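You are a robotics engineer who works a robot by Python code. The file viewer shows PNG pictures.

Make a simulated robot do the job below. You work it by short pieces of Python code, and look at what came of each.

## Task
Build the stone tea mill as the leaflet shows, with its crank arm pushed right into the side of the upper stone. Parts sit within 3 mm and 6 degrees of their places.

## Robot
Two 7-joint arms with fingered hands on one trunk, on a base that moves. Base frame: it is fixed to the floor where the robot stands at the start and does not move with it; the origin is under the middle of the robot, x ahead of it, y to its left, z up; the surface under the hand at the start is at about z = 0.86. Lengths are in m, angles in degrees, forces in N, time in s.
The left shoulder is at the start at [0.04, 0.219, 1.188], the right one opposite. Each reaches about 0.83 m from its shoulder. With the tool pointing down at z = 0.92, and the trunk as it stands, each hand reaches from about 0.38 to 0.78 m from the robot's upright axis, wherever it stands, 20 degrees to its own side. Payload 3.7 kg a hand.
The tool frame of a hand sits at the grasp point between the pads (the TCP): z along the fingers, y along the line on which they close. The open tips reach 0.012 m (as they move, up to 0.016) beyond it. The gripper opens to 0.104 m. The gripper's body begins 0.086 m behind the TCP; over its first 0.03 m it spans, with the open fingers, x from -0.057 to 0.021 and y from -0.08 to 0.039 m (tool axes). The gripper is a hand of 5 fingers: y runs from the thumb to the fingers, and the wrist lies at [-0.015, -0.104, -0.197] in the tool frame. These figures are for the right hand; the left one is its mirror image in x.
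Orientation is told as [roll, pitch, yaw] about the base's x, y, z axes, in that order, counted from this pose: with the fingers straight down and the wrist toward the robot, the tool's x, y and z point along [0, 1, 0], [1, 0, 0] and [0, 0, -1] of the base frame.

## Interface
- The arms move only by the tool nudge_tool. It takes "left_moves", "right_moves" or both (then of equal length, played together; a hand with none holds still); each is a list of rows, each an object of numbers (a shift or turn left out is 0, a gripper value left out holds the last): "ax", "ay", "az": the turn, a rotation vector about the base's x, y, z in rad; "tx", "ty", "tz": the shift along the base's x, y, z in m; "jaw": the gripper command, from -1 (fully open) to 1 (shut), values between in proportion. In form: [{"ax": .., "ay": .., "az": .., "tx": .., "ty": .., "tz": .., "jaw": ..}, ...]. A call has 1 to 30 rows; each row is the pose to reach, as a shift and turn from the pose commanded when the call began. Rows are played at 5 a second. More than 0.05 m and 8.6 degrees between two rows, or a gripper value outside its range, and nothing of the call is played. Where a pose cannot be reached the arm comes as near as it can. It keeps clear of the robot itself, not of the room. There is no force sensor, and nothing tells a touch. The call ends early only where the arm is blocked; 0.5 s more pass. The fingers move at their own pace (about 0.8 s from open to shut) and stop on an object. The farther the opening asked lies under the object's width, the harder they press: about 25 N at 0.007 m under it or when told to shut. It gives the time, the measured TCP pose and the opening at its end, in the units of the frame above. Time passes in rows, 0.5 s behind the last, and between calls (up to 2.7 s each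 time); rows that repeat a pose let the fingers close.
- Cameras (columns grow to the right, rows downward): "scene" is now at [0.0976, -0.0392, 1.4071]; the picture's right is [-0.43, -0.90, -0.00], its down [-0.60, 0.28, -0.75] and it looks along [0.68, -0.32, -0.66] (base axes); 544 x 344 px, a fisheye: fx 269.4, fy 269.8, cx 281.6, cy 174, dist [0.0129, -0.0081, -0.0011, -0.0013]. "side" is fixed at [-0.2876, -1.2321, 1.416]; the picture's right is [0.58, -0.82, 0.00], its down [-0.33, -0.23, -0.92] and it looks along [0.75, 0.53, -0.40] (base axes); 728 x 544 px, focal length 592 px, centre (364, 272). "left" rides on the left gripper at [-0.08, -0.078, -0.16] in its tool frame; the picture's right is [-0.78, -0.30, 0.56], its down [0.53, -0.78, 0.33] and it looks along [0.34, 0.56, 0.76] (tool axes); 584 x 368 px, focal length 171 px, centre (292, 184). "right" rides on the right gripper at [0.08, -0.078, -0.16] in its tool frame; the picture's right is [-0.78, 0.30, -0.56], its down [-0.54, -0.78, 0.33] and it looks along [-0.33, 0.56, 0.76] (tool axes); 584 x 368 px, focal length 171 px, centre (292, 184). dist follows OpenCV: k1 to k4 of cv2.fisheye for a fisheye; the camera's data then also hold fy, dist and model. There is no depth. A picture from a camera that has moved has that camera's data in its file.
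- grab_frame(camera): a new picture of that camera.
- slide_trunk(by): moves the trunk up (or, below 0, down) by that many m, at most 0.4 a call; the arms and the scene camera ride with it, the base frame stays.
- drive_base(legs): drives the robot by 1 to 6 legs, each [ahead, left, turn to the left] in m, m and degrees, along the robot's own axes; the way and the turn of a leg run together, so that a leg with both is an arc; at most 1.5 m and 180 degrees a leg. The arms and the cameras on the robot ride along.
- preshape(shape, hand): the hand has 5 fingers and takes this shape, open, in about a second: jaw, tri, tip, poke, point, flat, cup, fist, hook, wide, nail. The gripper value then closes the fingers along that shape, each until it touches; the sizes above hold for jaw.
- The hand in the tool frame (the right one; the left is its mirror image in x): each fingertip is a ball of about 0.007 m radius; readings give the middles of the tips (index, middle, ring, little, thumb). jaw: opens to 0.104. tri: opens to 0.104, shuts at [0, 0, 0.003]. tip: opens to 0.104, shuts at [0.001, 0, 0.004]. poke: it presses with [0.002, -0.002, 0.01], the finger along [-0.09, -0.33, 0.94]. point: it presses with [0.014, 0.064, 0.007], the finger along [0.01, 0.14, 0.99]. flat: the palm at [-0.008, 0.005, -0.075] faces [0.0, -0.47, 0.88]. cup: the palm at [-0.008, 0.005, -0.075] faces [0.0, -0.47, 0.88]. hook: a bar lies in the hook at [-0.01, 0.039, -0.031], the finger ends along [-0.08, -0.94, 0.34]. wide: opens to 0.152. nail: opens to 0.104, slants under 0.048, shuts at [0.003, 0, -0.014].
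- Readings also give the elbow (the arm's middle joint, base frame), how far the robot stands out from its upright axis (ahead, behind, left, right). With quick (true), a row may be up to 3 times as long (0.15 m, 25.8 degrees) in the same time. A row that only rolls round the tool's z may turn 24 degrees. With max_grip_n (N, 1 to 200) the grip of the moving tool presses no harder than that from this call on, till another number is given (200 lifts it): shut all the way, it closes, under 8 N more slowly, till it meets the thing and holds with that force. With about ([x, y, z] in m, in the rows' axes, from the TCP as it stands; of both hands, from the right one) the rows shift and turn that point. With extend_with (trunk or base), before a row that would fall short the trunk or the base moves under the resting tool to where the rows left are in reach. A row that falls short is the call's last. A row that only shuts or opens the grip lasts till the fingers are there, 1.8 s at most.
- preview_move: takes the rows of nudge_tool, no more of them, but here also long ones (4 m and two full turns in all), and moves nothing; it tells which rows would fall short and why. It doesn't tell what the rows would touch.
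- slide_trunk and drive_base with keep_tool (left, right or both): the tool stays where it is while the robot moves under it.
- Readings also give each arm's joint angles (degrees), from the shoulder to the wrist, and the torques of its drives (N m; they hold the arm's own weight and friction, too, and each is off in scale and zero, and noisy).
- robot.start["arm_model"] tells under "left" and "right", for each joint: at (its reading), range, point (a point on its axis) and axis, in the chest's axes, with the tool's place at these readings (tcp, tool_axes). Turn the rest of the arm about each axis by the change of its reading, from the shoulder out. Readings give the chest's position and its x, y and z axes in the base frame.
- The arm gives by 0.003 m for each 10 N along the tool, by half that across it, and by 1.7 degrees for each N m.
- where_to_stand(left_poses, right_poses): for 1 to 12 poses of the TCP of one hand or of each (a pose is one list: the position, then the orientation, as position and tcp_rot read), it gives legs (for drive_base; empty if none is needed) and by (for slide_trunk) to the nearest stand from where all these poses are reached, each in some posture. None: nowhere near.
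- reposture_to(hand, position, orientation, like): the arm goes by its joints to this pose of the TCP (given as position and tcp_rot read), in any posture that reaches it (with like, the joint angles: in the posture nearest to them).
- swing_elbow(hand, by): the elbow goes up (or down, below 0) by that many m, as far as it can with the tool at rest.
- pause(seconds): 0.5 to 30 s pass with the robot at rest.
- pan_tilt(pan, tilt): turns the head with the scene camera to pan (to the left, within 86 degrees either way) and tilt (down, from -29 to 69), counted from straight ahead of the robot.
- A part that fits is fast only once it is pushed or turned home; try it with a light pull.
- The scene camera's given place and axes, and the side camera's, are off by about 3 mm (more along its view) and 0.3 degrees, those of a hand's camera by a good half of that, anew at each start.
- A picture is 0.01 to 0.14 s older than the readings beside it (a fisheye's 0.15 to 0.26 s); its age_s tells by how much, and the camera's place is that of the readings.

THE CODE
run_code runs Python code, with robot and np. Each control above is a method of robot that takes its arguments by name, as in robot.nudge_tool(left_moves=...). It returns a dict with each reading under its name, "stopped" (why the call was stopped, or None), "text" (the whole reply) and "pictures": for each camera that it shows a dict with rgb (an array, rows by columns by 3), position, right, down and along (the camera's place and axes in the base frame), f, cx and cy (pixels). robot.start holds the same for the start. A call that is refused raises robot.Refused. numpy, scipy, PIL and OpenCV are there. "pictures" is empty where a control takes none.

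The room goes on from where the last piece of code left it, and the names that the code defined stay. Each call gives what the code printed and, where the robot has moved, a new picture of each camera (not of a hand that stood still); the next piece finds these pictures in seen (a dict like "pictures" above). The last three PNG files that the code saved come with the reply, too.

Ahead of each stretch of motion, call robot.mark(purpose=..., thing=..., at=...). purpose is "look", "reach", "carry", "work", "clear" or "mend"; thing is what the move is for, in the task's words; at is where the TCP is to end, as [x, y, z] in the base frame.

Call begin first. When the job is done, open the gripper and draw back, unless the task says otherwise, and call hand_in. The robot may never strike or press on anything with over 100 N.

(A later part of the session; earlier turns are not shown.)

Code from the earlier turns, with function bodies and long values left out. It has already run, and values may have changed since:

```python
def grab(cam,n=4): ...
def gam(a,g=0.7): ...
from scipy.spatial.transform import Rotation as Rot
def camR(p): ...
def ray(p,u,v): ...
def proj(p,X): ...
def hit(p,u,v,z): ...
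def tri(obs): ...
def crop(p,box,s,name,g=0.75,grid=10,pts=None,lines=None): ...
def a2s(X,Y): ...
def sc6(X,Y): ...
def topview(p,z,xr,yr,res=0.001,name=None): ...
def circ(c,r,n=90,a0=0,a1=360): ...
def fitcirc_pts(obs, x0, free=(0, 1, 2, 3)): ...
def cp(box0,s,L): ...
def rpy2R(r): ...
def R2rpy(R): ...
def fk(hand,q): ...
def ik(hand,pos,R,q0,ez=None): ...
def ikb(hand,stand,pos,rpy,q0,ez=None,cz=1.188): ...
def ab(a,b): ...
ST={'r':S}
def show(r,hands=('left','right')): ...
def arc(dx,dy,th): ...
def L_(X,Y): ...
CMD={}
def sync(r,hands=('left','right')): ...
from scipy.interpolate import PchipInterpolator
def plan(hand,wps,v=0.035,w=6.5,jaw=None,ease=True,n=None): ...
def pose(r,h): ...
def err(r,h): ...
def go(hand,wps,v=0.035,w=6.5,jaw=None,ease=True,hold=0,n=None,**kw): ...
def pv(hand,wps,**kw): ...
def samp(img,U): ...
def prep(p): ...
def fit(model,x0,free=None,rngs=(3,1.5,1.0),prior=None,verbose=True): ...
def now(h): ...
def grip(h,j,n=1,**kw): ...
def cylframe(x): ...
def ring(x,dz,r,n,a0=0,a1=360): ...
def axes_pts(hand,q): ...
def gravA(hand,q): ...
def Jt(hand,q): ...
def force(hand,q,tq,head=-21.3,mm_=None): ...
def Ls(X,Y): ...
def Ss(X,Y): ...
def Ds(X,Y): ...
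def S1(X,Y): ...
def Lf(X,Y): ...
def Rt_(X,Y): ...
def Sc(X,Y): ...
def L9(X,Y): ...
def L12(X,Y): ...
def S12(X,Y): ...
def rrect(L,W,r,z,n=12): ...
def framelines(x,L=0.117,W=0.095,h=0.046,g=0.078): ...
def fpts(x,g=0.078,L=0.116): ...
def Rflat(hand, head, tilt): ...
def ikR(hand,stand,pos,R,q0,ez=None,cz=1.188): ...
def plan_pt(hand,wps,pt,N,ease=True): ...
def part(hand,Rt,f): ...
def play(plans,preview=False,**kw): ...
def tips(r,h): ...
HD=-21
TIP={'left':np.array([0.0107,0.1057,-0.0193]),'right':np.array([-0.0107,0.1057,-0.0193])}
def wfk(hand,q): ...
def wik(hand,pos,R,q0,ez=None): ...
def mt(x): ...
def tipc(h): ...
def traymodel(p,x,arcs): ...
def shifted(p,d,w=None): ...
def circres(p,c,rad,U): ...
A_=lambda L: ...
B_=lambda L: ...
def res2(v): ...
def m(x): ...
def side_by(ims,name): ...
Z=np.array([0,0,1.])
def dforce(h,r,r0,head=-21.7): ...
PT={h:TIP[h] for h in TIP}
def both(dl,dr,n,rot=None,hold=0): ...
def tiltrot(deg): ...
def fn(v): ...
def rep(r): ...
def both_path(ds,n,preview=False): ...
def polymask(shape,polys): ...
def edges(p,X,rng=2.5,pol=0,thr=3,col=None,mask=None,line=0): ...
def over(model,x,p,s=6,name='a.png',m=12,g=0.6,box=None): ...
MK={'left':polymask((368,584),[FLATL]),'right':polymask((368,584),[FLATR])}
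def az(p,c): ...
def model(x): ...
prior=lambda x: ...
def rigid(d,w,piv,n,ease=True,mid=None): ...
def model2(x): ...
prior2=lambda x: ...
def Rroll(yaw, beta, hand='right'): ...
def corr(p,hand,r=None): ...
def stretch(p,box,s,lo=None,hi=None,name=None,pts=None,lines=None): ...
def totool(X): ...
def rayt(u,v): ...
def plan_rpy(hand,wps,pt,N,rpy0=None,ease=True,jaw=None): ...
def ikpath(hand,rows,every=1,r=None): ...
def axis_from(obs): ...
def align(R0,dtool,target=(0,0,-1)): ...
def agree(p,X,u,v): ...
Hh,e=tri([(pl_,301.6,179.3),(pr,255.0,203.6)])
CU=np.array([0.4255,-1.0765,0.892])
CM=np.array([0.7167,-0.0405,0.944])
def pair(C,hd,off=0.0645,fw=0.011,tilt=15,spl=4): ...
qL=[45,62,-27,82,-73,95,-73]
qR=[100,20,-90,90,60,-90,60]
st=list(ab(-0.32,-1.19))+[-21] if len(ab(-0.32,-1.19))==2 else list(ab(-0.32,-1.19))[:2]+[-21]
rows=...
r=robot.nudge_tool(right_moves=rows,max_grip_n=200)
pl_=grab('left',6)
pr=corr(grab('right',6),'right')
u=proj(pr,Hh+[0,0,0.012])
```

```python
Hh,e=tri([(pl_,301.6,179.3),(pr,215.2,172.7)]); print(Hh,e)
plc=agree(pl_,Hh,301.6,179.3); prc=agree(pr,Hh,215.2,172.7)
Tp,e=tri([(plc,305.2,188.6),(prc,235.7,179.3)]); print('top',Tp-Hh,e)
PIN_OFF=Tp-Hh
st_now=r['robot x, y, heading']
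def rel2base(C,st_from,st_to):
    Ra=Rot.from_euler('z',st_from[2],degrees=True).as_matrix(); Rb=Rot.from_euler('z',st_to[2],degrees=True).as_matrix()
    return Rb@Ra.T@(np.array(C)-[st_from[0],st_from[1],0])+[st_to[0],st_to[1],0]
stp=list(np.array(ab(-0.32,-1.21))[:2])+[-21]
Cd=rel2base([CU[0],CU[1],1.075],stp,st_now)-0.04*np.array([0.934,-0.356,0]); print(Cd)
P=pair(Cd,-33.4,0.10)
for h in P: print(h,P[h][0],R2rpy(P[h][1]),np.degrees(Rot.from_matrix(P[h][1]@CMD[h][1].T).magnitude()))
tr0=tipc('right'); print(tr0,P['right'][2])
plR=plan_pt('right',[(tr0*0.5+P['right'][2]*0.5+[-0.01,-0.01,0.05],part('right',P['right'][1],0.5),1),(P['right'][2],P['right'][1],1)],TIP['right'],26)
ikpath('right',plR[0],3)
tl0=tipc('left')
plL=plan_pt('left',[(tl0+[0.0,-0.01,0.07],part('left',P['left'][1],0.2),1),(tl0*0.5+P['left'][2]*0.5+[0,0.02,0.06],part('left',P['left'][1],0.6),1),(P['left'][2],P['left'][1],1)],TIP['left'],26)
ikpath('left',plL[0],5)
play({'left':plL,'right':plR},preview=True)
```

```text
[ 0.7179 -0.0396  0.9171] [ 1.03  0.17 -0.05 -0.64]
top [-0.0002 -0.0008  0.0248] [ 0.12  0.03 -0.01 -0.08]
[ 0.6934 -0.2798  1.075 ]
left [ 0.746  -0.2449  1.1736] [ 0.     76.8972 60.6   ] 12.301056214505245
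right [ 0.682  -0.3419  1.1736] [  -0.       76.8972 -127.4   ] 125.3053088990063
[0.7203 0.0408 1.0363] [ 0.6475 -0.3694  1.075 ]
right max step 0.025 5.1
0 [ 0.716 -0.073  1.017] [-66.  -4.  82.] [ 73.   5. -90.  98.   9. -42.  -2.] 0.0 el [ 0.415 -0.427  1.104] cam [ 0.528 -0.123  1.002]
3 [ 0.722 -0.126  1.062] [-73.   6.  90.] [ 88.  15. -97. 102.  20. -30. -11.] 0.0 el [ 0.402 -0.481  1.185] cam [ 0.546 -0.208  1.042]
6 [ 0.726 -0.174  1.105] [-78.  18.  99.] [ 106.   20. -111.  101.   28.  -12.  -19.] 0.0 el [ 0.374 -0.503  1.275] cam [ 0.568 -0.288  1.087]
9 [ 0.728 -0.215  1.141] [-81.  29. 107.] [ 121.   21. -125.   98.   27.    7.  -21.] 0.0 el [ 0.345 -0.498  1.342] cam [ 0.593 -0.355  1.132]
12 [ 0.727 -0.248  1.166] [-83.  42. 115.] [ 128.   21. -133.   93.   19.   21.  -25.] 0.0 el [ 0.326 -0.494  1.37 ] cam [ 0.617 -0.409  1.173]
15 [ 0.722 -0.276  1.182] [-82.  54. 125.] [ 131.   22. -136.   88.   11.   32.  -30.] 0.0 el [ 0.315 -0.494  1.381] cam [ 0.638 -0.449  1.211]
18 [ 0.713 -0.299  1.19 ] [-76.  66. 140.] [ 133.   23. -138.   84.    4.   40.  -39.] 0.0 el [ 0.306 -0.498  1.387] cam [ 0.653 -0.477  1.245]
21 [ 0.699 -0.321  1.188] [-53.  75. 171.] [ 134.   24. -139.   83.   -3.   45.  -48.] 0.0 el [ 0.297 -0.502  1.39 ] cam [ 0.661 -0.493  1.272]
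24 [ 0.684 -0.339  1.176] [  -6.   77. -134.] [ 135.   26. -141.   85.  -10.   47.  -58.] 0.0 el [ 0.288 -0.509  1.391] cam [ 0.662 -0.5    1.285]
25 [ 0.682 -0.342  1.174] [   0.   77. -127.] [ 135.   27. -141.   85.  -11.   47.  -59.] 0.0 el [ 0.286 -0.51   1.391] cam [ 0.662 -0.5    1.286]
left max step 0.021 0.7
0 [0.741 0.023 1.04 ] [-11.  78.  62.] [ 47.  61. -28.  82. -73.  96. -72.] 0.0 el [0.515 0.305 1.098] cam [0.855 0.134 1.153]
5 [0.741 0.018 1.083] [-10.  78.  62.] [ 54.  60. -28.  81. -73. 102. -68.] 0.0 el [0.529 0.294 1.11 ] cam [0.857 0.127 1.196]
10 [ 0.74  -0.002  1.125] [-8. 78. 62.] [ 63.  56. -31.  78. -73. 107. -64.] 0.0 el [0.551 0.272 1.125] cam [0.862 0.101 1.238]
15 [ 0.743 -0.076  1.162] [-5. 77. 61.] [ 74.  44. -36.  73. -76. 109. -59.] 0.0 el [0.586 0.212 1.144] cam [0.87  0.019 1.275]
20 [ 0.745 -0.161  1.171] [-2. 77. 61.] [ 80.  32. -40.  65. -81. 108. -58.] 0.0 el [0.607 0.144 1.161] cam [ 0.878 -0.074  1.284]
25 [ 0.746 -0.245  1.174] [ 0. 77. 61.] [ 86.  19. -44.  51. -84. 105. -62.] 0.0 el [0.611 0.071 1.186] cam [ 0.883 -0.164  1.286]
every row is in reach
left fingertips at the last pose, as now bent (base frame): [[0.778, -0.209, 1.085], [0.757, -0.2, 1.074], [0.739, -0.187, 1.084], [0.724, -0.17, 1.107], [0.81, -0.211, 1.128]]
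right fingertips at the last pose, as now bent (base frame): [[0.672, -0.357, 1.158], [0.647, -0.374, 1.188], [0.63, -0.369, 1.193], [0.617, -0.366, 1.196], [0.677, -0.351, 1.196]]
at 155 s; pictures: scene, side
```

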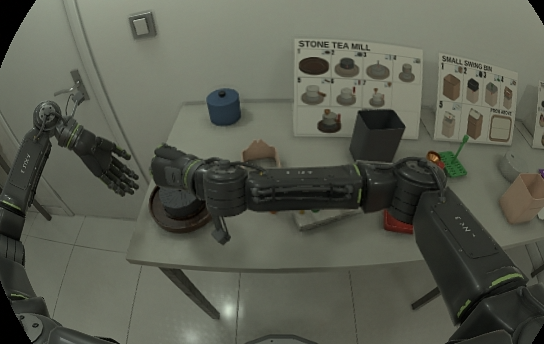

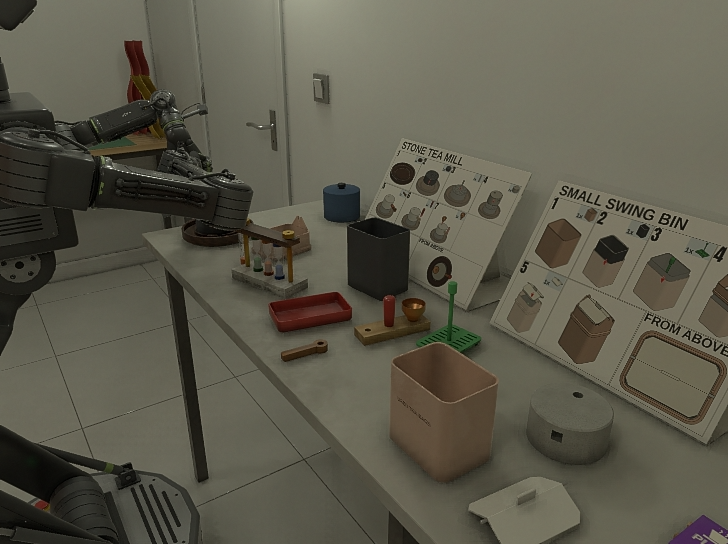

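```python
def plan_R(hand,Ps,Rs,jaw=None):
    p0,Rc=CMD[hand]; rows=[]; wl=np.zeros(3); Rl=Rc; dl=np.zeros(3); ms=ma=0
    for p,Rr in zip(Ps,Rs):
        w=Rot.from_matrix(Rr@Rc.T).as_rotvec(); n=np.linalg.norm(w)
        if n>1e-6:
            w2=w*(n-2*np.pi)/n
            if np.linalg.norm(w2-wl)<np.linalg.norm(w-wl): w=w2
        d=p-p0; ms=max(ms,np.linalg.norm(d-dl)); ma=max(ma,np.degrees(Rot.from_matrix(Rr@Rl.T).magnitude())); wl=w; Rl=Rr; dl=d
        row=dict(tx=float(d[0]),ty=float(d[1]),tz=float(d[2]),ax=float(w[0]),ay=float(w[1]),az=float(w[2]))
        if jaw is not None: row['jaw']=float(jaw)
        rows.append(row)
    print(hand,'N',len(rows),'max step',round(ms,3),round(ma,1))
    return rows,(p0+d,Rr)
def prof(N):
    sp=np.ones(N)
    if N>=5: sp[0]=0.45; sp[1]=0.85; sp[-1]=0.35; sp[-2]=0.7
    return np.cumsum(sp)/sp.sum()
def plan_joint(hand,q1,Rend,wps,N,jaw=None):
    r=ST['r']; q0=np.array(r[hand+'_joint angles']); Rb=Rot.from_euler('z',r['robot x, y, heading'][2],degrees=True).as_matrix()
    ss=np.linspace(0,1,200); Rs=[Rb@fk(hand,q0+(np.array(q1)-q0)*s)[1] for s in ss]
    e0=Rot.from_matrix(CMD[hand][1]@Rs[0].T).as_rotvec(); e1_=Rot.from_matrix(Rend@Rs[-1].T).as_rotvec()
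    Rs=[Rot.from_rotvec(e0*(1-s)+e1_*s).as_matrix()@R for s,R in zip(ss,Rs)]
    L=np.r_[0,np.cumsum([Rot.from_matrix(Rs[i+1]@Rs[i].T).magnitude() for i in range(199)])]
    from scipy.spatial.transform import Slerp
    u=prof(N); u[-1]=1; Ro=Slerp(L/L[-1],Rot.from_matrix(np.array(Rs)))(np.clip(u,0,1)).as_matrix()
    s=np.r_[0,np.cumsum([w for p,w in wps])]; f=PchipInterpolator(s/s[-1],np.array([CMD[hand][0]]+[p for p,w in wps],float))
    print('turn',np.degrees(L[-1]).round())
    return plan_R(hand,f(u),Ro,jaw)
q1,e,el=ikR('right',st_now,P['right'][0],P['right'][1],[89,32,-67,73,105,-78,147],None,1.195); print(q1,e,el)
plR=plan_joint('right',q1,P['right'][1],[([0.69,-0.17,1.10],1),([0.675,-0.28,1.16],1),(P['right'][0],1)],30)
ikpath('right',plR[0],3)
plL=plan_pt('left',[(tl0+[0.0,-0.005,0.05],part('left',P['left'][1],0.2),1),(tl0*0.6+P['left'][2]*0.4+[0,0.02,0.07],part('left',P['left'][1],0.6),1),(P['left'][2],P['left'][1],1)],TIP['left'],30)
play({'left':plL,'right':plR},preview=True)
```

```text
[ 90.  36. -66.  85. 105. -77. 156.] 0.0 [ 0.318 -0.569  1.205]
turn 236.0
right N 30 max step 0.016 8.3
0 [ 0.714 -0.069  1.014] [-63.  -7.  78.] [ 71.   3. -88.  97.  10. -46.   0.] 0.0 el [ 0.416 -0.419  1.096] cam [ 0.523 -0.108  1.008]
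3 [ 0.705 -0.1    1.045] [-44. -16.  62.] [ 72.   5. -78. 101.  23. -57.  10.] 0.0 el [ 0.414 -0.43   1.104] cam [ 0.513 -0.101  1.081]
6 [ 0.697 -0.134  1.074] [-23. -20.  41.] [ 72.   7. -68. 102.  32. -69.  22.] 0.0 el [ 0.411 -0.438  1.107] cam [ 0.522 -0.106  1.156]
9 [ 0.69  -0.168  1.099] [ -2. -18.  19.] [ 72.   8. -58. 101.  39. -79.  36.] 0.0 el [ 0.408 -0.445  1.107] cam [ 0.546 -0.128  1.224]
12 [ 0.684 -0.205  1.122] [ 16. -10.  -1.] [ 71.   9. -49.  99.  44. -88.  51.] 0.0 el [ 0.404 -0.453  1.106] cam [ 0.577 -0.171  1.282]
15 [ 0.678 -0.242  1.144] [ 30.   3. -18.] [ 70.  10. -39.  97.  48. -96.  67.] 0.0 el [ 0.399 -0.46   1.103] cam [ 0.609 -0.232  1.326]
18 [ 0.675 -0.275  1.158] [ 41.  19. -33.] [  69.   10.  -31.   95.   51. -104.   84.] 0.0 el [ 0.396 -0.462  1.098] cam [ 0.636 -0.301  1.348]
21 [ 0.675 -0.299  1.165] [ 47.  37. -47.] [  67.    9.  -23.   93.   52. -110.  102.] 0.0 el [ 0.395 -0.457  1.089] cam [ 0.656 -0.369  1.347]
24 [ 0.677 -0.321  1.171] [ 47.  56. -63.] [  67.   10.  -20.   90.   58. -112.  124.] 0.0 el [ 0.391 -0.465  1.089] cam [ 0.665 -0.433  1.329]
27 [ 0.68  -0.337  1.173] [ 25.  73. -98.] [  67.   12.  -18.   86.   65. -112.  146.] 0.0 el [ 0.386 -0.473  1.09 ] cam [ 0.664 -0.486  1.299]
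29 [ 0.682 -0.342  1.174] [  -0.   77. -127.] [  67.   12.  -17.   85.   67. -112.  153.] 0.0 el [ 0.386 -0.473  1.09 ] cam [ 0.662 -0.5    1.286]
left max step 0.023 0.6
every row is in reach
left fingertips at the last pose, as now bent (base frame): [[0.778, -0.209, 1.085], [0.757, -0.2, 1.074], [0.739, -0.187, 1.084], [0.724, -0.17, 1.107], [0.81, -0.211, 1.128]]
right fingertips at the last pose, as now bent (base frame): [[0.672, -0.357, 1.158], [0.647, -0.374, 1.188], [0.63, -0.369, 1.193], [0.617, -0.366, 1.196], [0.677, -0.351, 1.196]]
at 155 s; pictures: scene, side
```

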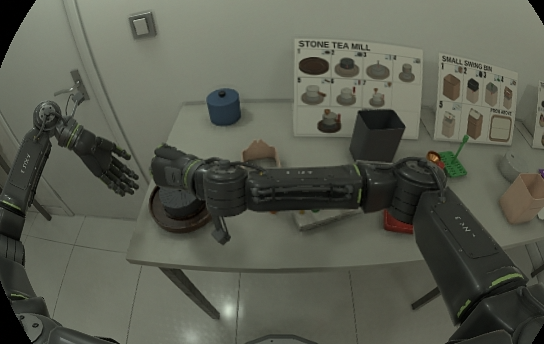

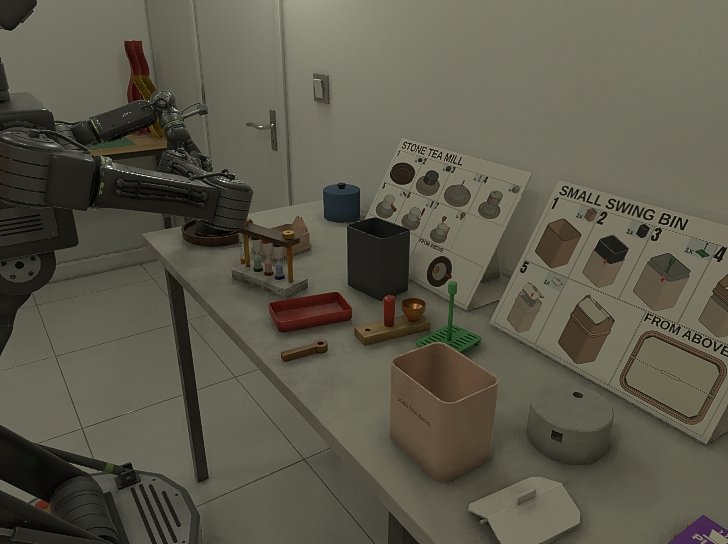

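```python
robot.mark(purpose="reach",thing="upper stone",at=[0.45,-1.04,0.99])
r=play({'left':plL,'right':plR})
r=robot.preshape(shape='flat',hand='right'); ST['r']=r; show(r); print(tips(r,'right'),tips(r,'left'), r.get('stands out'))
```

```text
left err [-1.3  3.2 -1.9] [-0.13 -0.03  0.29]
right err [ 0.1 -1.  -0.3] [ 0.11  0.14 -0.12]
t 161.9 stopped None base [0.177, -0.0949, -21.4] chest [0.1808, -0.0982, 1.1988]
left [0.7447, -0.2417, 1.1717] [-0.4, 77.0, 60.5] gap 0.0001 q [86.4, 23.6, -51.2, 55.5, -77.4, 101.2, -60.1] el [0.6126, 0.0897, 1.1921] tq [12.08, 1.46, 2.84, 1.59, 0.65, -0.2, -0.15]
right [0.6821, -0.3429, 1.1733] [-0.8, 76.9, -128.3] gap 0.0239 q [69.5, 19.8, -27.8, 86.8, 77.3, -103.1, 157.7] el [0.3679, -0.5121, 1.1077] tq [15.33, 2.09, 3.89, 2.96, 0.19, 0.79, 0.15]
t 162.8 stopped None base [0.177, -0.0949, -21.4] chest [0.1809, -0.0983, 1.1988]
left [0.7448, -0.2416, 1.1717] [-0.4, 77.0, 60.5] gap 0.0001 q [86.4, 23.6, -51.2, 55.5, -77.4, 101.2, -60.1] el [0.6126, 0.0897, 1.1921] tq [12.36, 0.91, 2.83, 1.49, 0.67, -0.22, -0.09]
right [0.6822, -0.3429, 1.1732] [-0.8, 76.9, -128.3] gap 0.0961 q [69.5, 19.8, -27.8, 86.8, 77.3, -103.1, 157.7] el [0.3679, -0.5121, 1.1077] tq [15.93, 3.04, 4.05, 2.89, 0.2, 0.63, 0.12]
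[[ 0.666  -0.3828  1.0869]
 [ 0.6521 -0.3639  1.0788]
 [ 0.6346 -0.3519  1.0902]
 [ 0.611  -0.3428  1.114 ]
 [ 0.6824 -0.4158  1.1316]] [[ 0.7757 -0.2076  1.0837]
 [ 0.7564 -0.199   1.0731]
 [ 0.7379 -0.1858  1.0833]
 [ 0.7222 -0.1696  1.1061]
 [ 0.8086 -0.2106  1.1267]] [0.643, 0.317, 0.409, 0.391]
at 163 s; pictures: scene, right, left, side
```

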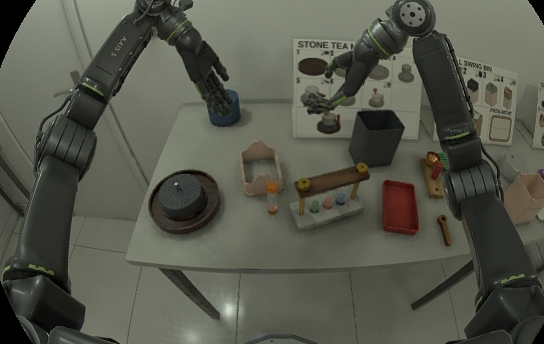

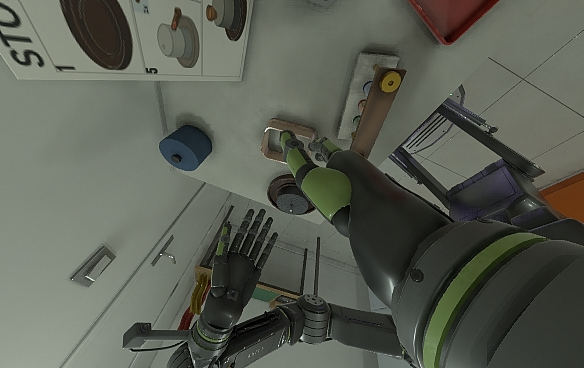

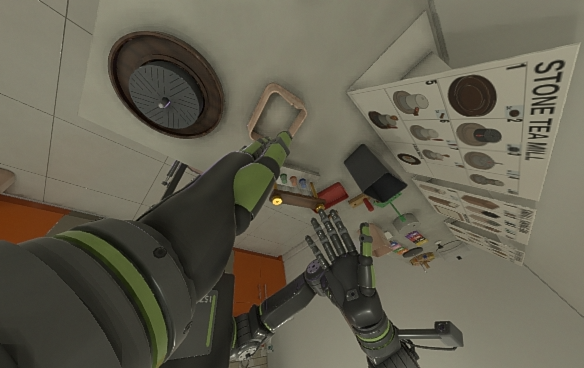

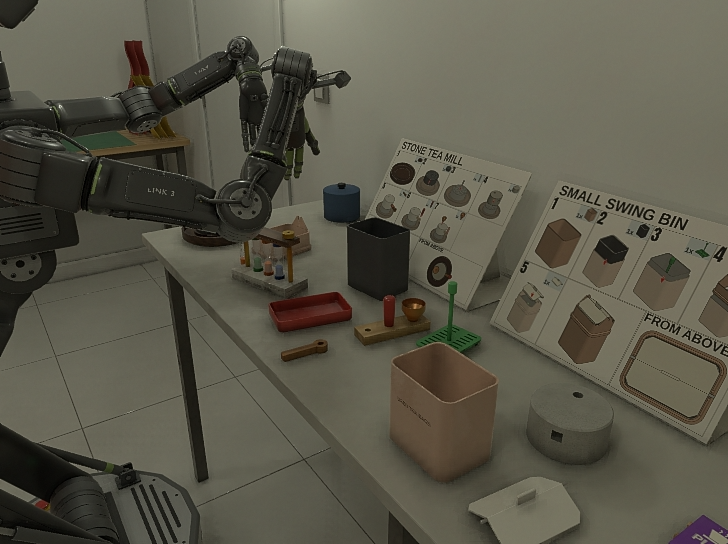

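```python
pl_=grab('left',3); pr=grab('right',3); ps=grab('scene',3)
S0=np.array([-0.2876,-1.2321,1.416])
path=[np.r_[np.array(ab(-0.32,b))[:2],0] for b in np.linspace(-0.5,-1.55,8)]
for p in (pl_,pr,ps): print(proj(p,S0),(S0-p['position'])@p['along'],proj(p,[S0[0],S0[1],0]))
crop(pl_,(100,150,420,368),3.5,'a.png',g=0.55,pts=[S0,[S0[0],S0[1],0],[S0[0],S0[1],0.7]]+path)
crop(ps,(0,0,544,344),2,'b.png',pts=path)
```

```text
[386.912  373.9471] 0.9997290300000001 [319.4089 196.2466]
[ 67.5135 263.5798] -0.70386347 [ 937.747  -545.1843]
[672.4057 201.5679] -0.08823601000000003 [493.8482 352.2441]
at 163 s; pictures: a.png, b.png
```

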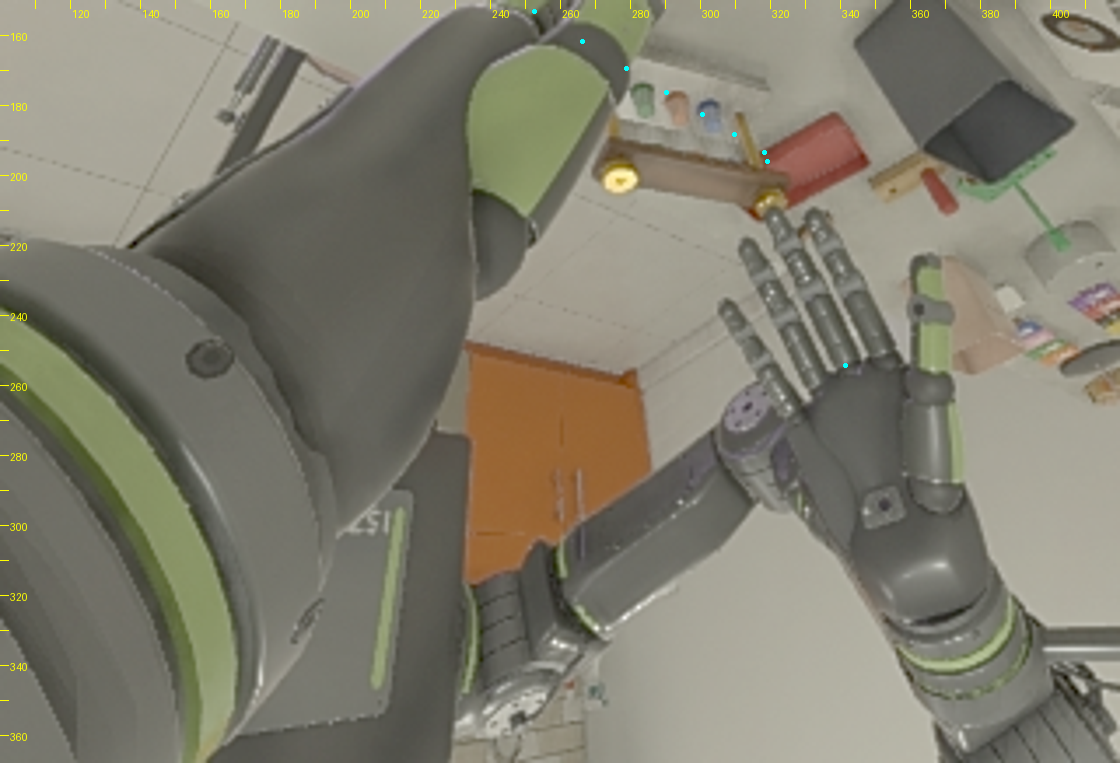

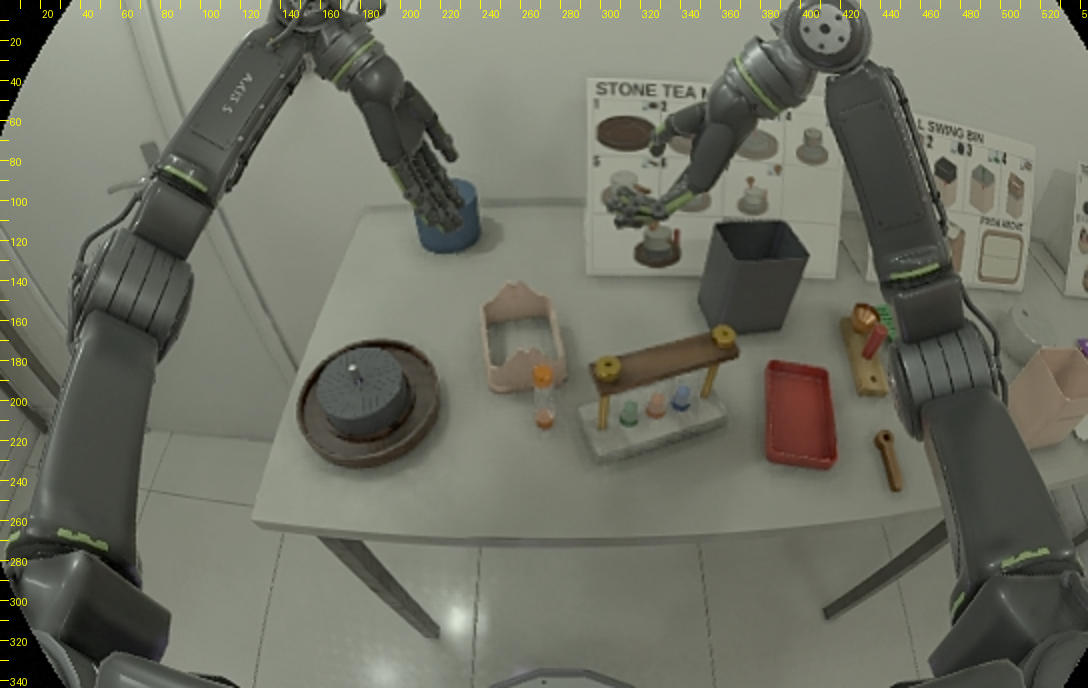

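```python
def leg_to(tgt,r=None):
    x,y,h=(r or ST['r'])['robot x, y, heading']; d=Rot.from_euler('z',-h,degrees=True).apply([tgt[0]-x,tgt[1]-y,0])
    return [float(d[0]),float(d[1]),float(tgt[2]-h)]
lg=leg_to([stp[0],stp[1],-21.4]); print(lg)
r=robot.drive_base(legs=[lg]); ST['r']=r; sync(r); show(r); print(r['text'][:300])
ps=grab('scene',4); crop(ps,(0,0,544,344),2,'a.png')
```

```text
[0.0014109576842712857, -0.843993626278311, 0.0]
t 167.8 stopped None base [-0.1325, -0.8909, -21.8] chest [-0.1303, -0.8902, 1.1977]
left [0.4333, -1.0354, 1.1718] [-0.4, 77.0, 60.4] gap 0.0001 q [86.4, 23.7, -51.2, 55.5, -77.4, 101.2, -60.2] el [0.3041, -0.7026, 1.1947] tq [12.04, -0.29, 2.91, 1.46, 0.61, -0.24, -0.15]
right [0.3699, -1.1374, 1.1743] [-0.8, 76.9, -128.5] gap 0.0961 q [69.5, 19.8, -27.8, 86.8, 77.3, -103.1, 157.7] el [0.0562, -1.307, 1.1088] tq [15.39, 3.23, 4.24, 2.85, 0.21, 0.7, 0.08]
time: 167.8
left_position: [0.4333, -1.0354, 1.1718]
left_tcp_rot: [-0.4, 77.0, 60.4]
left_finger_gap: 0.0001
left_shape: flat
left_fingertips: [[-0.0103, 0.0958, -0.0238], [0.0107, 0.1057, -0.0196], [0.0333, 0.0963, -0.0244], [0.0549, 0.0755, -0.0358], [-0.0406, 0.057, -0.0465]]
left_joint angles:
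at 168 s; pictures: scene, right, left, side, a.png
```

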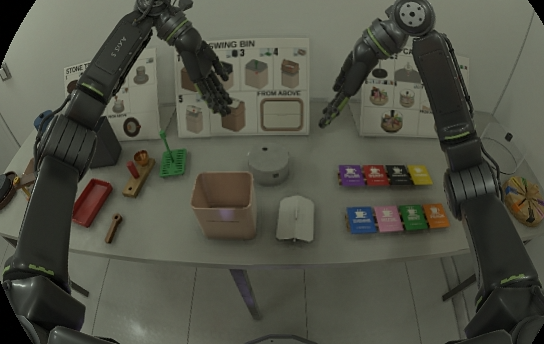

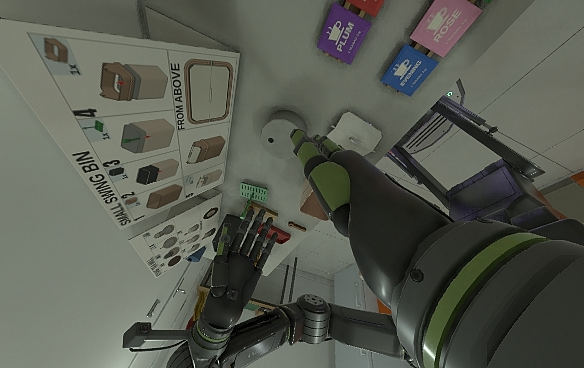

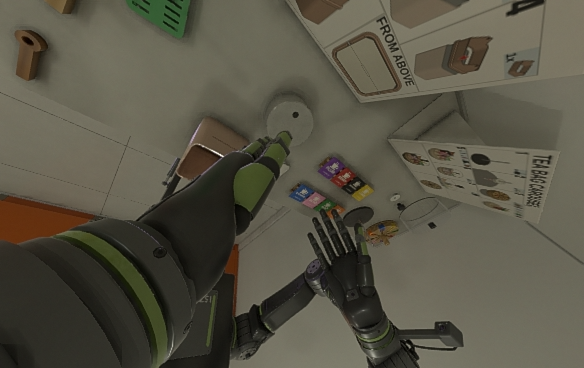

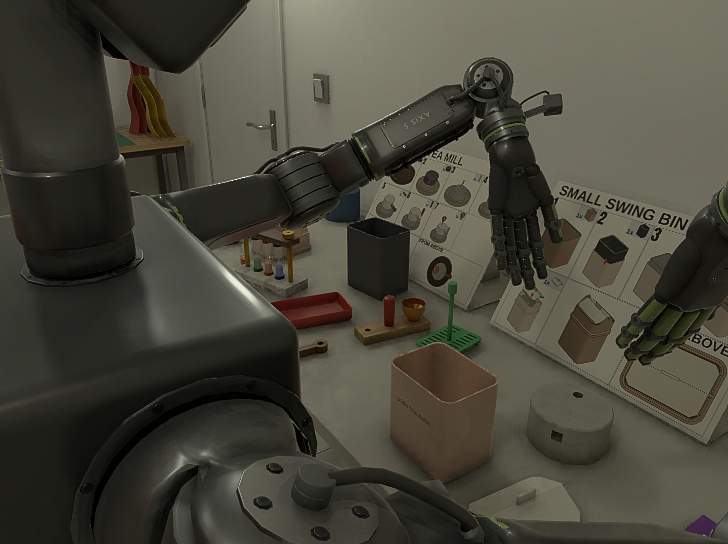

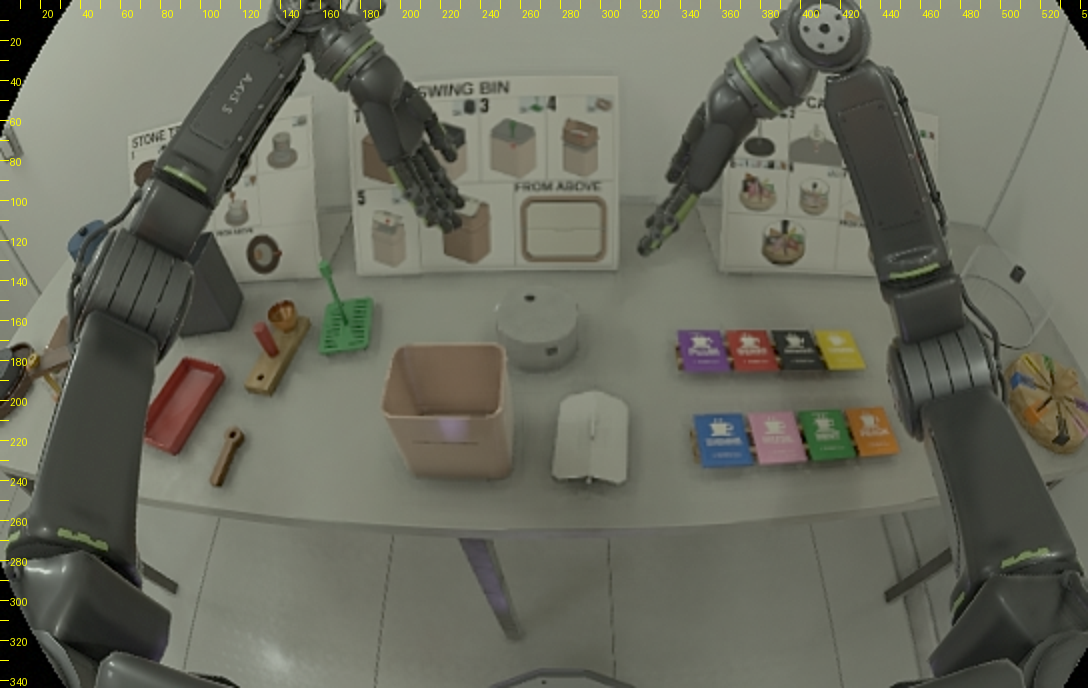

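```python
G={'scene':grab('scene',6),'left':grab('left',6),'right':corr(grab('right',6),'right'),'side':grab('side',6)}
ims=[]
for k,p in G.items():
    u=proj(p,CU); m={'scene':32,'left':36,'right':36,'side':64}[k]
    ims.append(crop(p,(u[0]-m,u[1]-m,u[0]+m,u[1]+m),300/m,None,g=0.6,lines=[circ([CU[0],CU[1],0.921],0.0545,60),circ([CU[0],CU[1],0.865],0.0545,60)]))
side_by(ims[:2],'a.png'); side_by(ims[2:],'b.png')
```

```text
at 168 s; pictures: a.png, b.png
```

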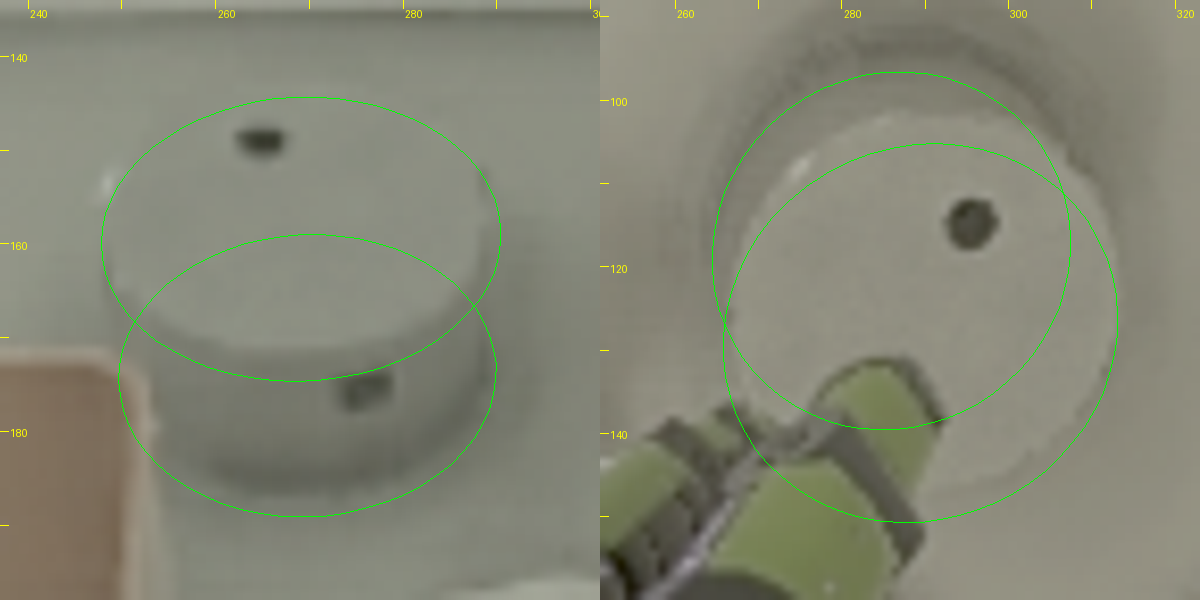

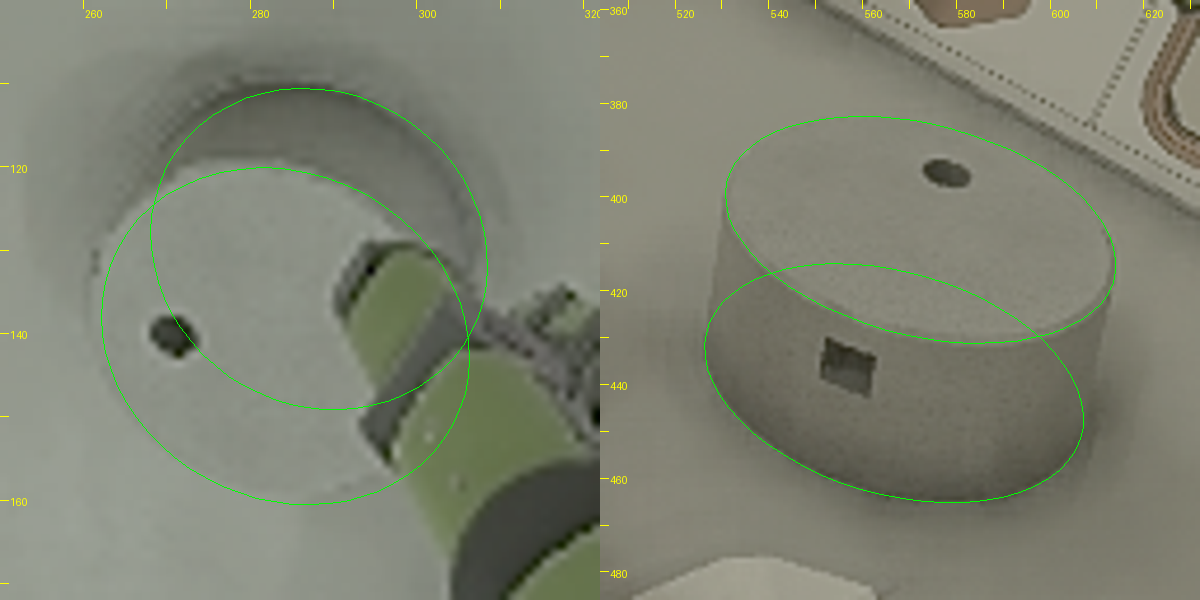

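```python
def blob(p,u,v,m=5,dark=True):
    a=p['rgb'].astype(float).mean(2); u0,v0=int(round(u)),int(round(v)); s=a[v0-m:v0+m+1,u0-m:u0+m+1]
    bg=np.median(np.r_[s[0],s[-1],s[:,0],s[:,-1]]); w=np.clip((bg-s) if dark else (s-bg),0,None); w[w<0.3*w.max()]=0
    yy,xx=np.mgrid[v0-m:v0+m+1,u0-m:u0+m+1]+0.5
    return (w*xx).sum()/w.sum(),(w*yy).sum()/w.sum()
B={'scene':blob(G['scene'],264.8,149),'left':blob(G['left'],295.5,114.9),'right':blob(G['right'],270.8,140.4),'side':blob(G['side'],577.7,395,8)}
print(B)
for ks in (['left','right'],['scene','right'],['scene','left'],['scene','left','right'],['side','right'],['side','scene']):
    print(ks,*tri([(G[k],*B[k]) for k in ks]))
for k in G: print(k,hit(G[k],*B[k],0.920))
ps=G['scene']
for nm,u,v,z in [('purple L far',338.5,165,0.89),('purple L near',338.5,186,0.875),('blue',346,207,0.89),('bin far right',251,172,0.99),('bin far left',197,172,0.99),('lid far',296,195,0.87),('leaflet foot',305,135,0.864),('leaflet foot',178,137,0.864),('leaflet top',309,38,1.13)]:
    X=hit(ps,u,v,z); print(nm,X.round(3),'a,b',((X[:2]-[0.6,0.135])@np.array([[0.934,0.356],[-0.356,0.934]])).round(3))
```

```text
{'scene': (np.float64(264.99041533546324), np.float64(149.16733226837061)), 'left': (np.float64(295.56284818941504), np.float64(114.91556406685235)), 'right': (np.float64(270.93973310374514), np.float64(140.38075764098147)), 'side': (np.float64(577.8136138613861), np.float64(395.09888613861375))}
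['left', 'right'] [ 0.4599 -1.0763  0.9169] [-0.25  0.17 -0.28 -0.19]
['scene', 'right'] [ 0.4585 -1.0783  0.9233] [ 0.49  0.44 -0.45  0.4 ]
['scene', 'left'] [ 0.4618 -1.0764  0.9216] [-0.6   0.33  0.52  0.2 ]
['scene', 'left', 'right'] [ 0.4606 -1.0768  0.9201] [-0.26  0.97  0.38  0.51 -0.91  0.22]
['side', 'right'] [ 0.4593 -1.0752  0.9178] [ 0.13  0.18 -0.12  0.39]
['side', 'scene'] [ 0.4583 -1.0759  0.9201] [ 0.61 -0.65 -0.33  1.62]
scene [ 0.464  -1.0787  0.92  ]
left [ 0.4613 -1.0756  0.92  ]
right [ 0.4583 -1.0776  0.92  ]
side [ 0.4564 -1.0756  0.92  ]
purple L far [ 0.365 -1.252  0.89 ] a,b [ 0.274 -1.379]
purple L near [ 0.311 -1.223  0.875] a,b [ 0.213 -1.372]
blue [ 0.237 -1.2    0.89 ] a,b [ 0.137 -1.376]
bin far right [ 0.337 -1.007  0.99 ] a,b [ 0.161 -1.16 ]
bin far left [ 0.38  -0.897  0.99 ] a,b [ 0.162 -1.042]
lid far [ 0.329 -1.111  0.87 ] a,b [ 0.19  -1.261]
leaflet foot [ 0.537 -1.234  0.864] a,b [ 0.429 -1.301]
leaflet foot [ 0.688 -0.85   0.864] a,b [ 0.433 -0.888]
leaflet top [ 0.665 -1.293  1.13 ] a,b [ 0.569 -1.311]
at 168 s; pictures: none, as the robot has not moved
```

```python
cams=['scene','left','right','side']
FH=np.array([0.4597,-1.0762,0.918])
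G2={k:agree(G[k],FH,*B[k]) for k in cams}
def mU(x):
    out=[]
    for k in cams:
        p=G2[k]; a=az(p,x[:2]); o=dict(mask=MK.get(k),thr=1.5)
        out.append((p,circ([x[0],x[1],x[2]],x[3],120),o))
    return out
xu=fit(mU,[0.4297,-1.0767,0.918,0.054],[0,1,3],rngs=(2,1.2,0.8))
print('feed hole rel',FH[:2]-xu[:2],np.linalg.norm(FH[:2]-xu[:2]),np.degrees(np.arctan2(*(FH[:2]-xu[:2])[::-1])))
ims=[over(mU,xu,G2[k],s=(10 if k!='side' else 5),name=None,m=8) for k in cams]
side_by(ims[:2],'a.png'); side_by(ims[2:],'b.png')
```

```text
fit [ 0.4317 -1.0758  0.918   0.0534] n 316 mad px 0.21 sd [0.0001 0.0001 0.    ]
feed hole rel [ 0.028  -0.0004] 0.02801754256797941 -0.9064076294221162
at 168 s; pictures: a.png, b.png
```

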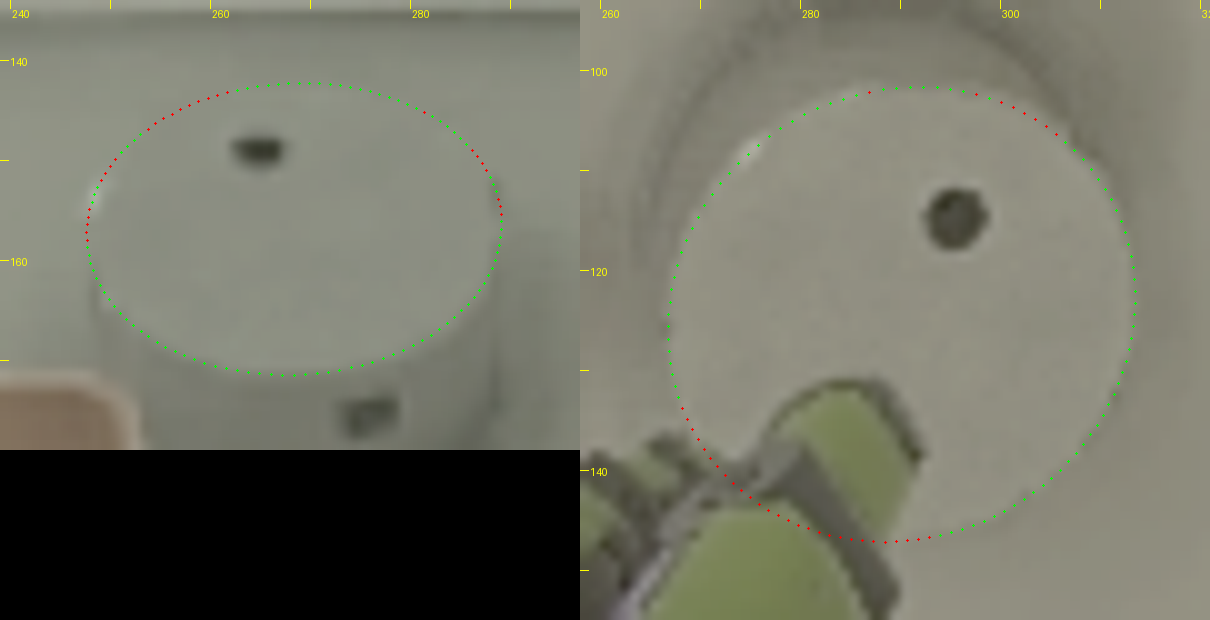

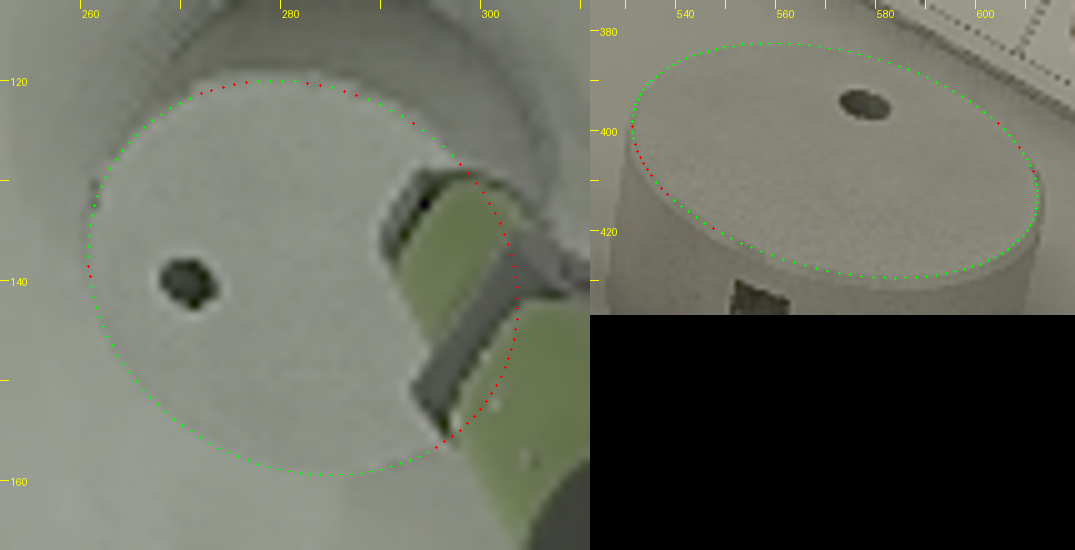

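```python
HD=-33.4; FW=Rot.from_euler('z',HD,degrees=True).apply([1,0,0]); LF=Rot.from_euler('z',HD,degrees=True).apply([0,1,0])
CU=np.array([0.431,-1.076,0.884])
P=pair(CU,HD,0.0665); Pm=pair(CU+[0,0,0.07],HD,0.085)
pl={h:plan_pt(h,[(Pm[h][2],P[h][1],6),(P[h][2],P[h][1],4.5)],TIP[h],11) for h in P}
for h in pl: ikpath(h,pl[h][0],5)
if play(pl,preview=True):
    robot.mark(purpose="reach",thing="upper stone",at=list(P['right'][0]))
    r=play(pl); r_free=r
    for h in P: print(h,((tips(r,h)-CU)@np.c_[FW,LF,Z]).round(4))
```

```text
left max step 0.026 0.1
right max step 0.027 0.1
0 [ 0.439 -1.037  1.161] [-0. 77. 60.] [ 86.  23. -52.  53. -78. 101. -63.] 0.0 el [ 0.303 -0.709  1.188] cam [ 0.577 -0.955  1.273]
5 [ 0.475 -1.053  1.053] [-0. 77. 61.] [ 81.  16. -56.  35. -82.  94. -79.] 0.0 el [ 0.298 -0.746  1.159] cam [ 0.613 -0.972  1.166]
10 [ 0.465 -1.069  0.983] [ 0. 77. 61.] [ 74.  15. -57.  35. -83.  88. -82.] 0.0 el [ 0.29  -0.753  1.124] cam [ 0.603 -0.988  1.095]
0 [ 0.377 -1.137  1.163] [  -1.   77. -128.] [  69.   19.  -29.   85.   76. -102.  155.] 0.0 el [ 0.055 -1.303  1.106] cam [ 0.356 -1.295  1.275]
5 [ 0.428 -1.126  1.053] [  -0.   77. -127.] [ 61.  15. -34.  74.  70. -89. 144.] 0.0 el [ 0.054 -1.279  1.065] cam [ 0.407 -1.284  1.166]
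10 [ 0.438 -1.11   0.983] [  -0.   77. -127.] [ 55.  13. -36.  70.  67. -82. 139.] 0.0 el [ 0.047 -1.263  1.036] cam [ 0.418 -1.268  1.095]
every row is in reach
left fingertips at the last pose, as now bent (base frame): [[0.496, -1.036, 0.895], [0.476, -1.028, 0.884], [0.458, -1.014, 0.894], [0.442, -0.998, 0.917], [0.528, -1.039, 0.938]]
right fingertips at the last pose, as now bent (base frame): [[0.419, -1.153, 0.894], [0.402, -1.138, 0.884], [0.384, -1.126, 0.893], [0.362, -1.118, 0.917], [0.434, -1.182, 0.938]]
left err [-0.8 -2.6  0.3] [-0.11  0.01  0.09]
right err [-1.4 -1.2  0.3] [ 0.11  0.14 -0.42]
t 171.0 stopped None base [-0.1325, -0.8909, -21.8] chest [-0.1304, -0.8916, 1.1992]
left [0.4643, -1.0716, 0.9829] [-0.2, 77.0, 60.5] gap 0.0001 q [73.7, 15.6, -56.5, 38.0, -83.0, 87.5, -80.8] el [0.2907, -0.7476, 1.1243] tq [12.97, 1.69, 2.6, 2.5, 0.91, -0.09, -0.09]
right [0.4366, -1.1113, 0.9829] [-0.8, 76.9, -128.6] gap 0.0961 q [54.5, 13.1, -34.9, 72.3, 65.2, -82.7, 140.2] el [0.0451, -1.2605, 1.033] tq [16.27, 2.26, 3.92, 4.94, 0.44, 0.58, 0.1]
left [[ 0.0325  0.0674  0.0109]
 [ 0.0117  0.064   0.0003]
 [-0.011   0.065   0.0105]
 [-0.033   0.0698  0.0333]
 [ 0.0618  0.0829  0.0539]]
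right [[ 0.0322 -0.0723  0.011 ]
 [ 0.009  -0.0688  0.0002]
 [-0.0128 -0.0686  0.0106]
 [-0.0347 -0.075   0.0334]
 [ 0.0602 -0.0877  0.0532]]
at 171 s; pictures: scene, right, left, side
```

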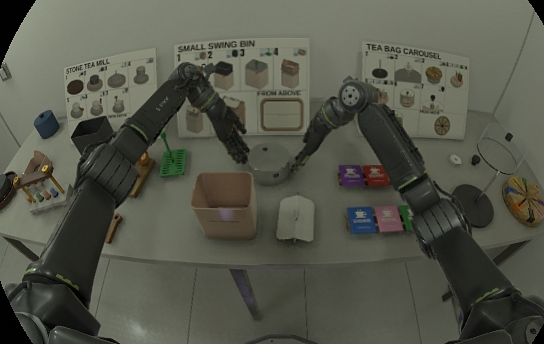

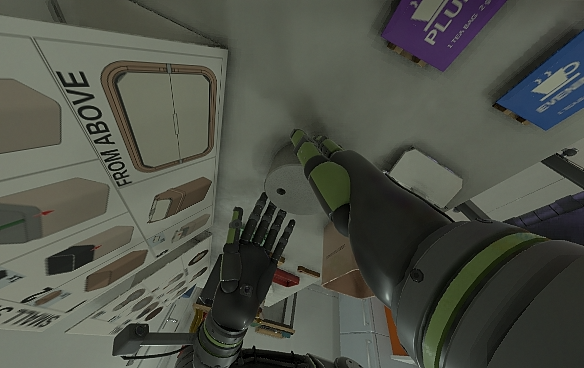

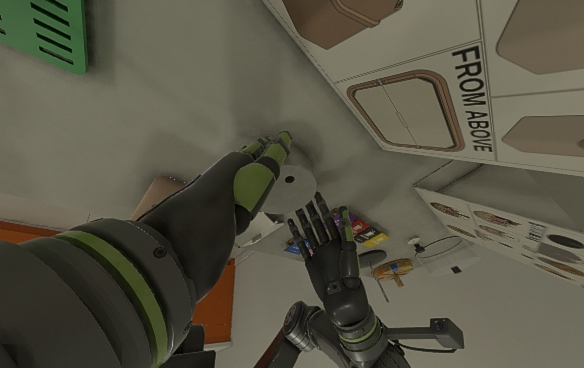

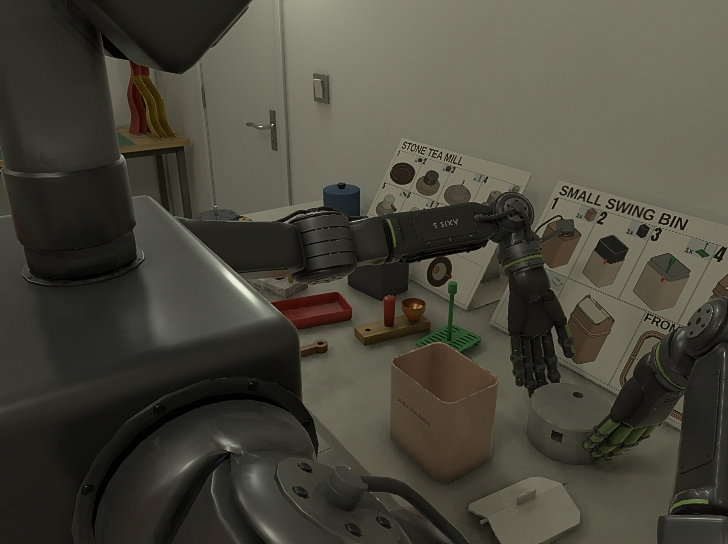

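```python
def sq_plan(dl,dr,deg,n):
    rot=tiltrot(deg)
    return {h:plan_pt(h,[(tipc(h)+d*0.45,None,1),(tipc(h)+d,Rot.from_rotvec(rot[h]).as_matrix()@CMD[h][1],1.2)],TIP[h],n,ease=False) for h,d in (('left',dl),('right',dr))}
r=play(sq_plan(-0.0255*LF,0.0275*LF,4,7))
rep(r)
for h in P: print(h,((tips(r,h)-CU)@np.c_[FW,LF,Z]).round(4))
```

```text
left max step 0.004 1.6
right max step 0.004 1.6
left err [ 4.   7.5 -1.5] [ 2.67 -1.55  0.12]
right err [-4.  -8.  -0.8] [-2.14  1.93  0.26]
t 172.9 stopped None base [-0.1325, -0.8909, -21.8] chest [-0.1307, -0.8904, 1.1979]
left [0.4589, -1.077, 0.9838] [1.1, 77.8, 61.8] gap 0.0001 q [73.4, 14.8, -56.3, 37.7, -82.7, 87.2, -80.4] el [0.287, -0.7536, 1.1202] tq [11.62, -11.96, 2.76, 5.18, 5.12, -0.25, -0.02]
right [0.4453, -1.101, 0.9845] [-2.5, 78.0, -129.6] gap 0.0961 q [55.2, 11.1, -34.7, 69.4, 65.3, -81.7, 138.6] el [0.0495, -1.2499, 1.0318] tq [16.4, -6.04, 2.91, 6.02, 2.0, 3.01, 0.13]
left (array([ 4.2, 18.2,  3.2]), array([ 1.8 , -1.61, -0.84, -1.55,  0.08,  0.02,  0.02])) n defl [ 0.     -0.004  -0.0018] tips [ 0.4717 -1.0327  0.882 ] [ 0.4526 -1.0213  0.8928]
right (array([ -5.3, -13.5,   4.1]), array([ 0.57, -0.96,  0.06, -0.32, -0.13, -0.02,  0.16])) n defl [ 0.     -0.0073 -0.0058] tips [ 0.4067 -1.1318  0.8809] [ 0.3895 -1.1189  0.8911]
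left [[ 0.0306  0.0586  0.0112]
 [ 0.0101  0.0586 -0.002 ]
 [-0.012   0.0575  0.0088]
 [-0.0348  0.0614  0.0338]
 [ 0.06    0.0748  0.0537]]
right [[ 0.0339 -0.0571  0.0117]
 [ 0.0105 -0.06   -0.0031]
 [-0.011  -0.0587  0.0071]
 [-0.0329 -0.061   0.0343]
 [ 0.0623 -0.073   0.0534]]
at 173 s; pictures: scene, right, left, side
```

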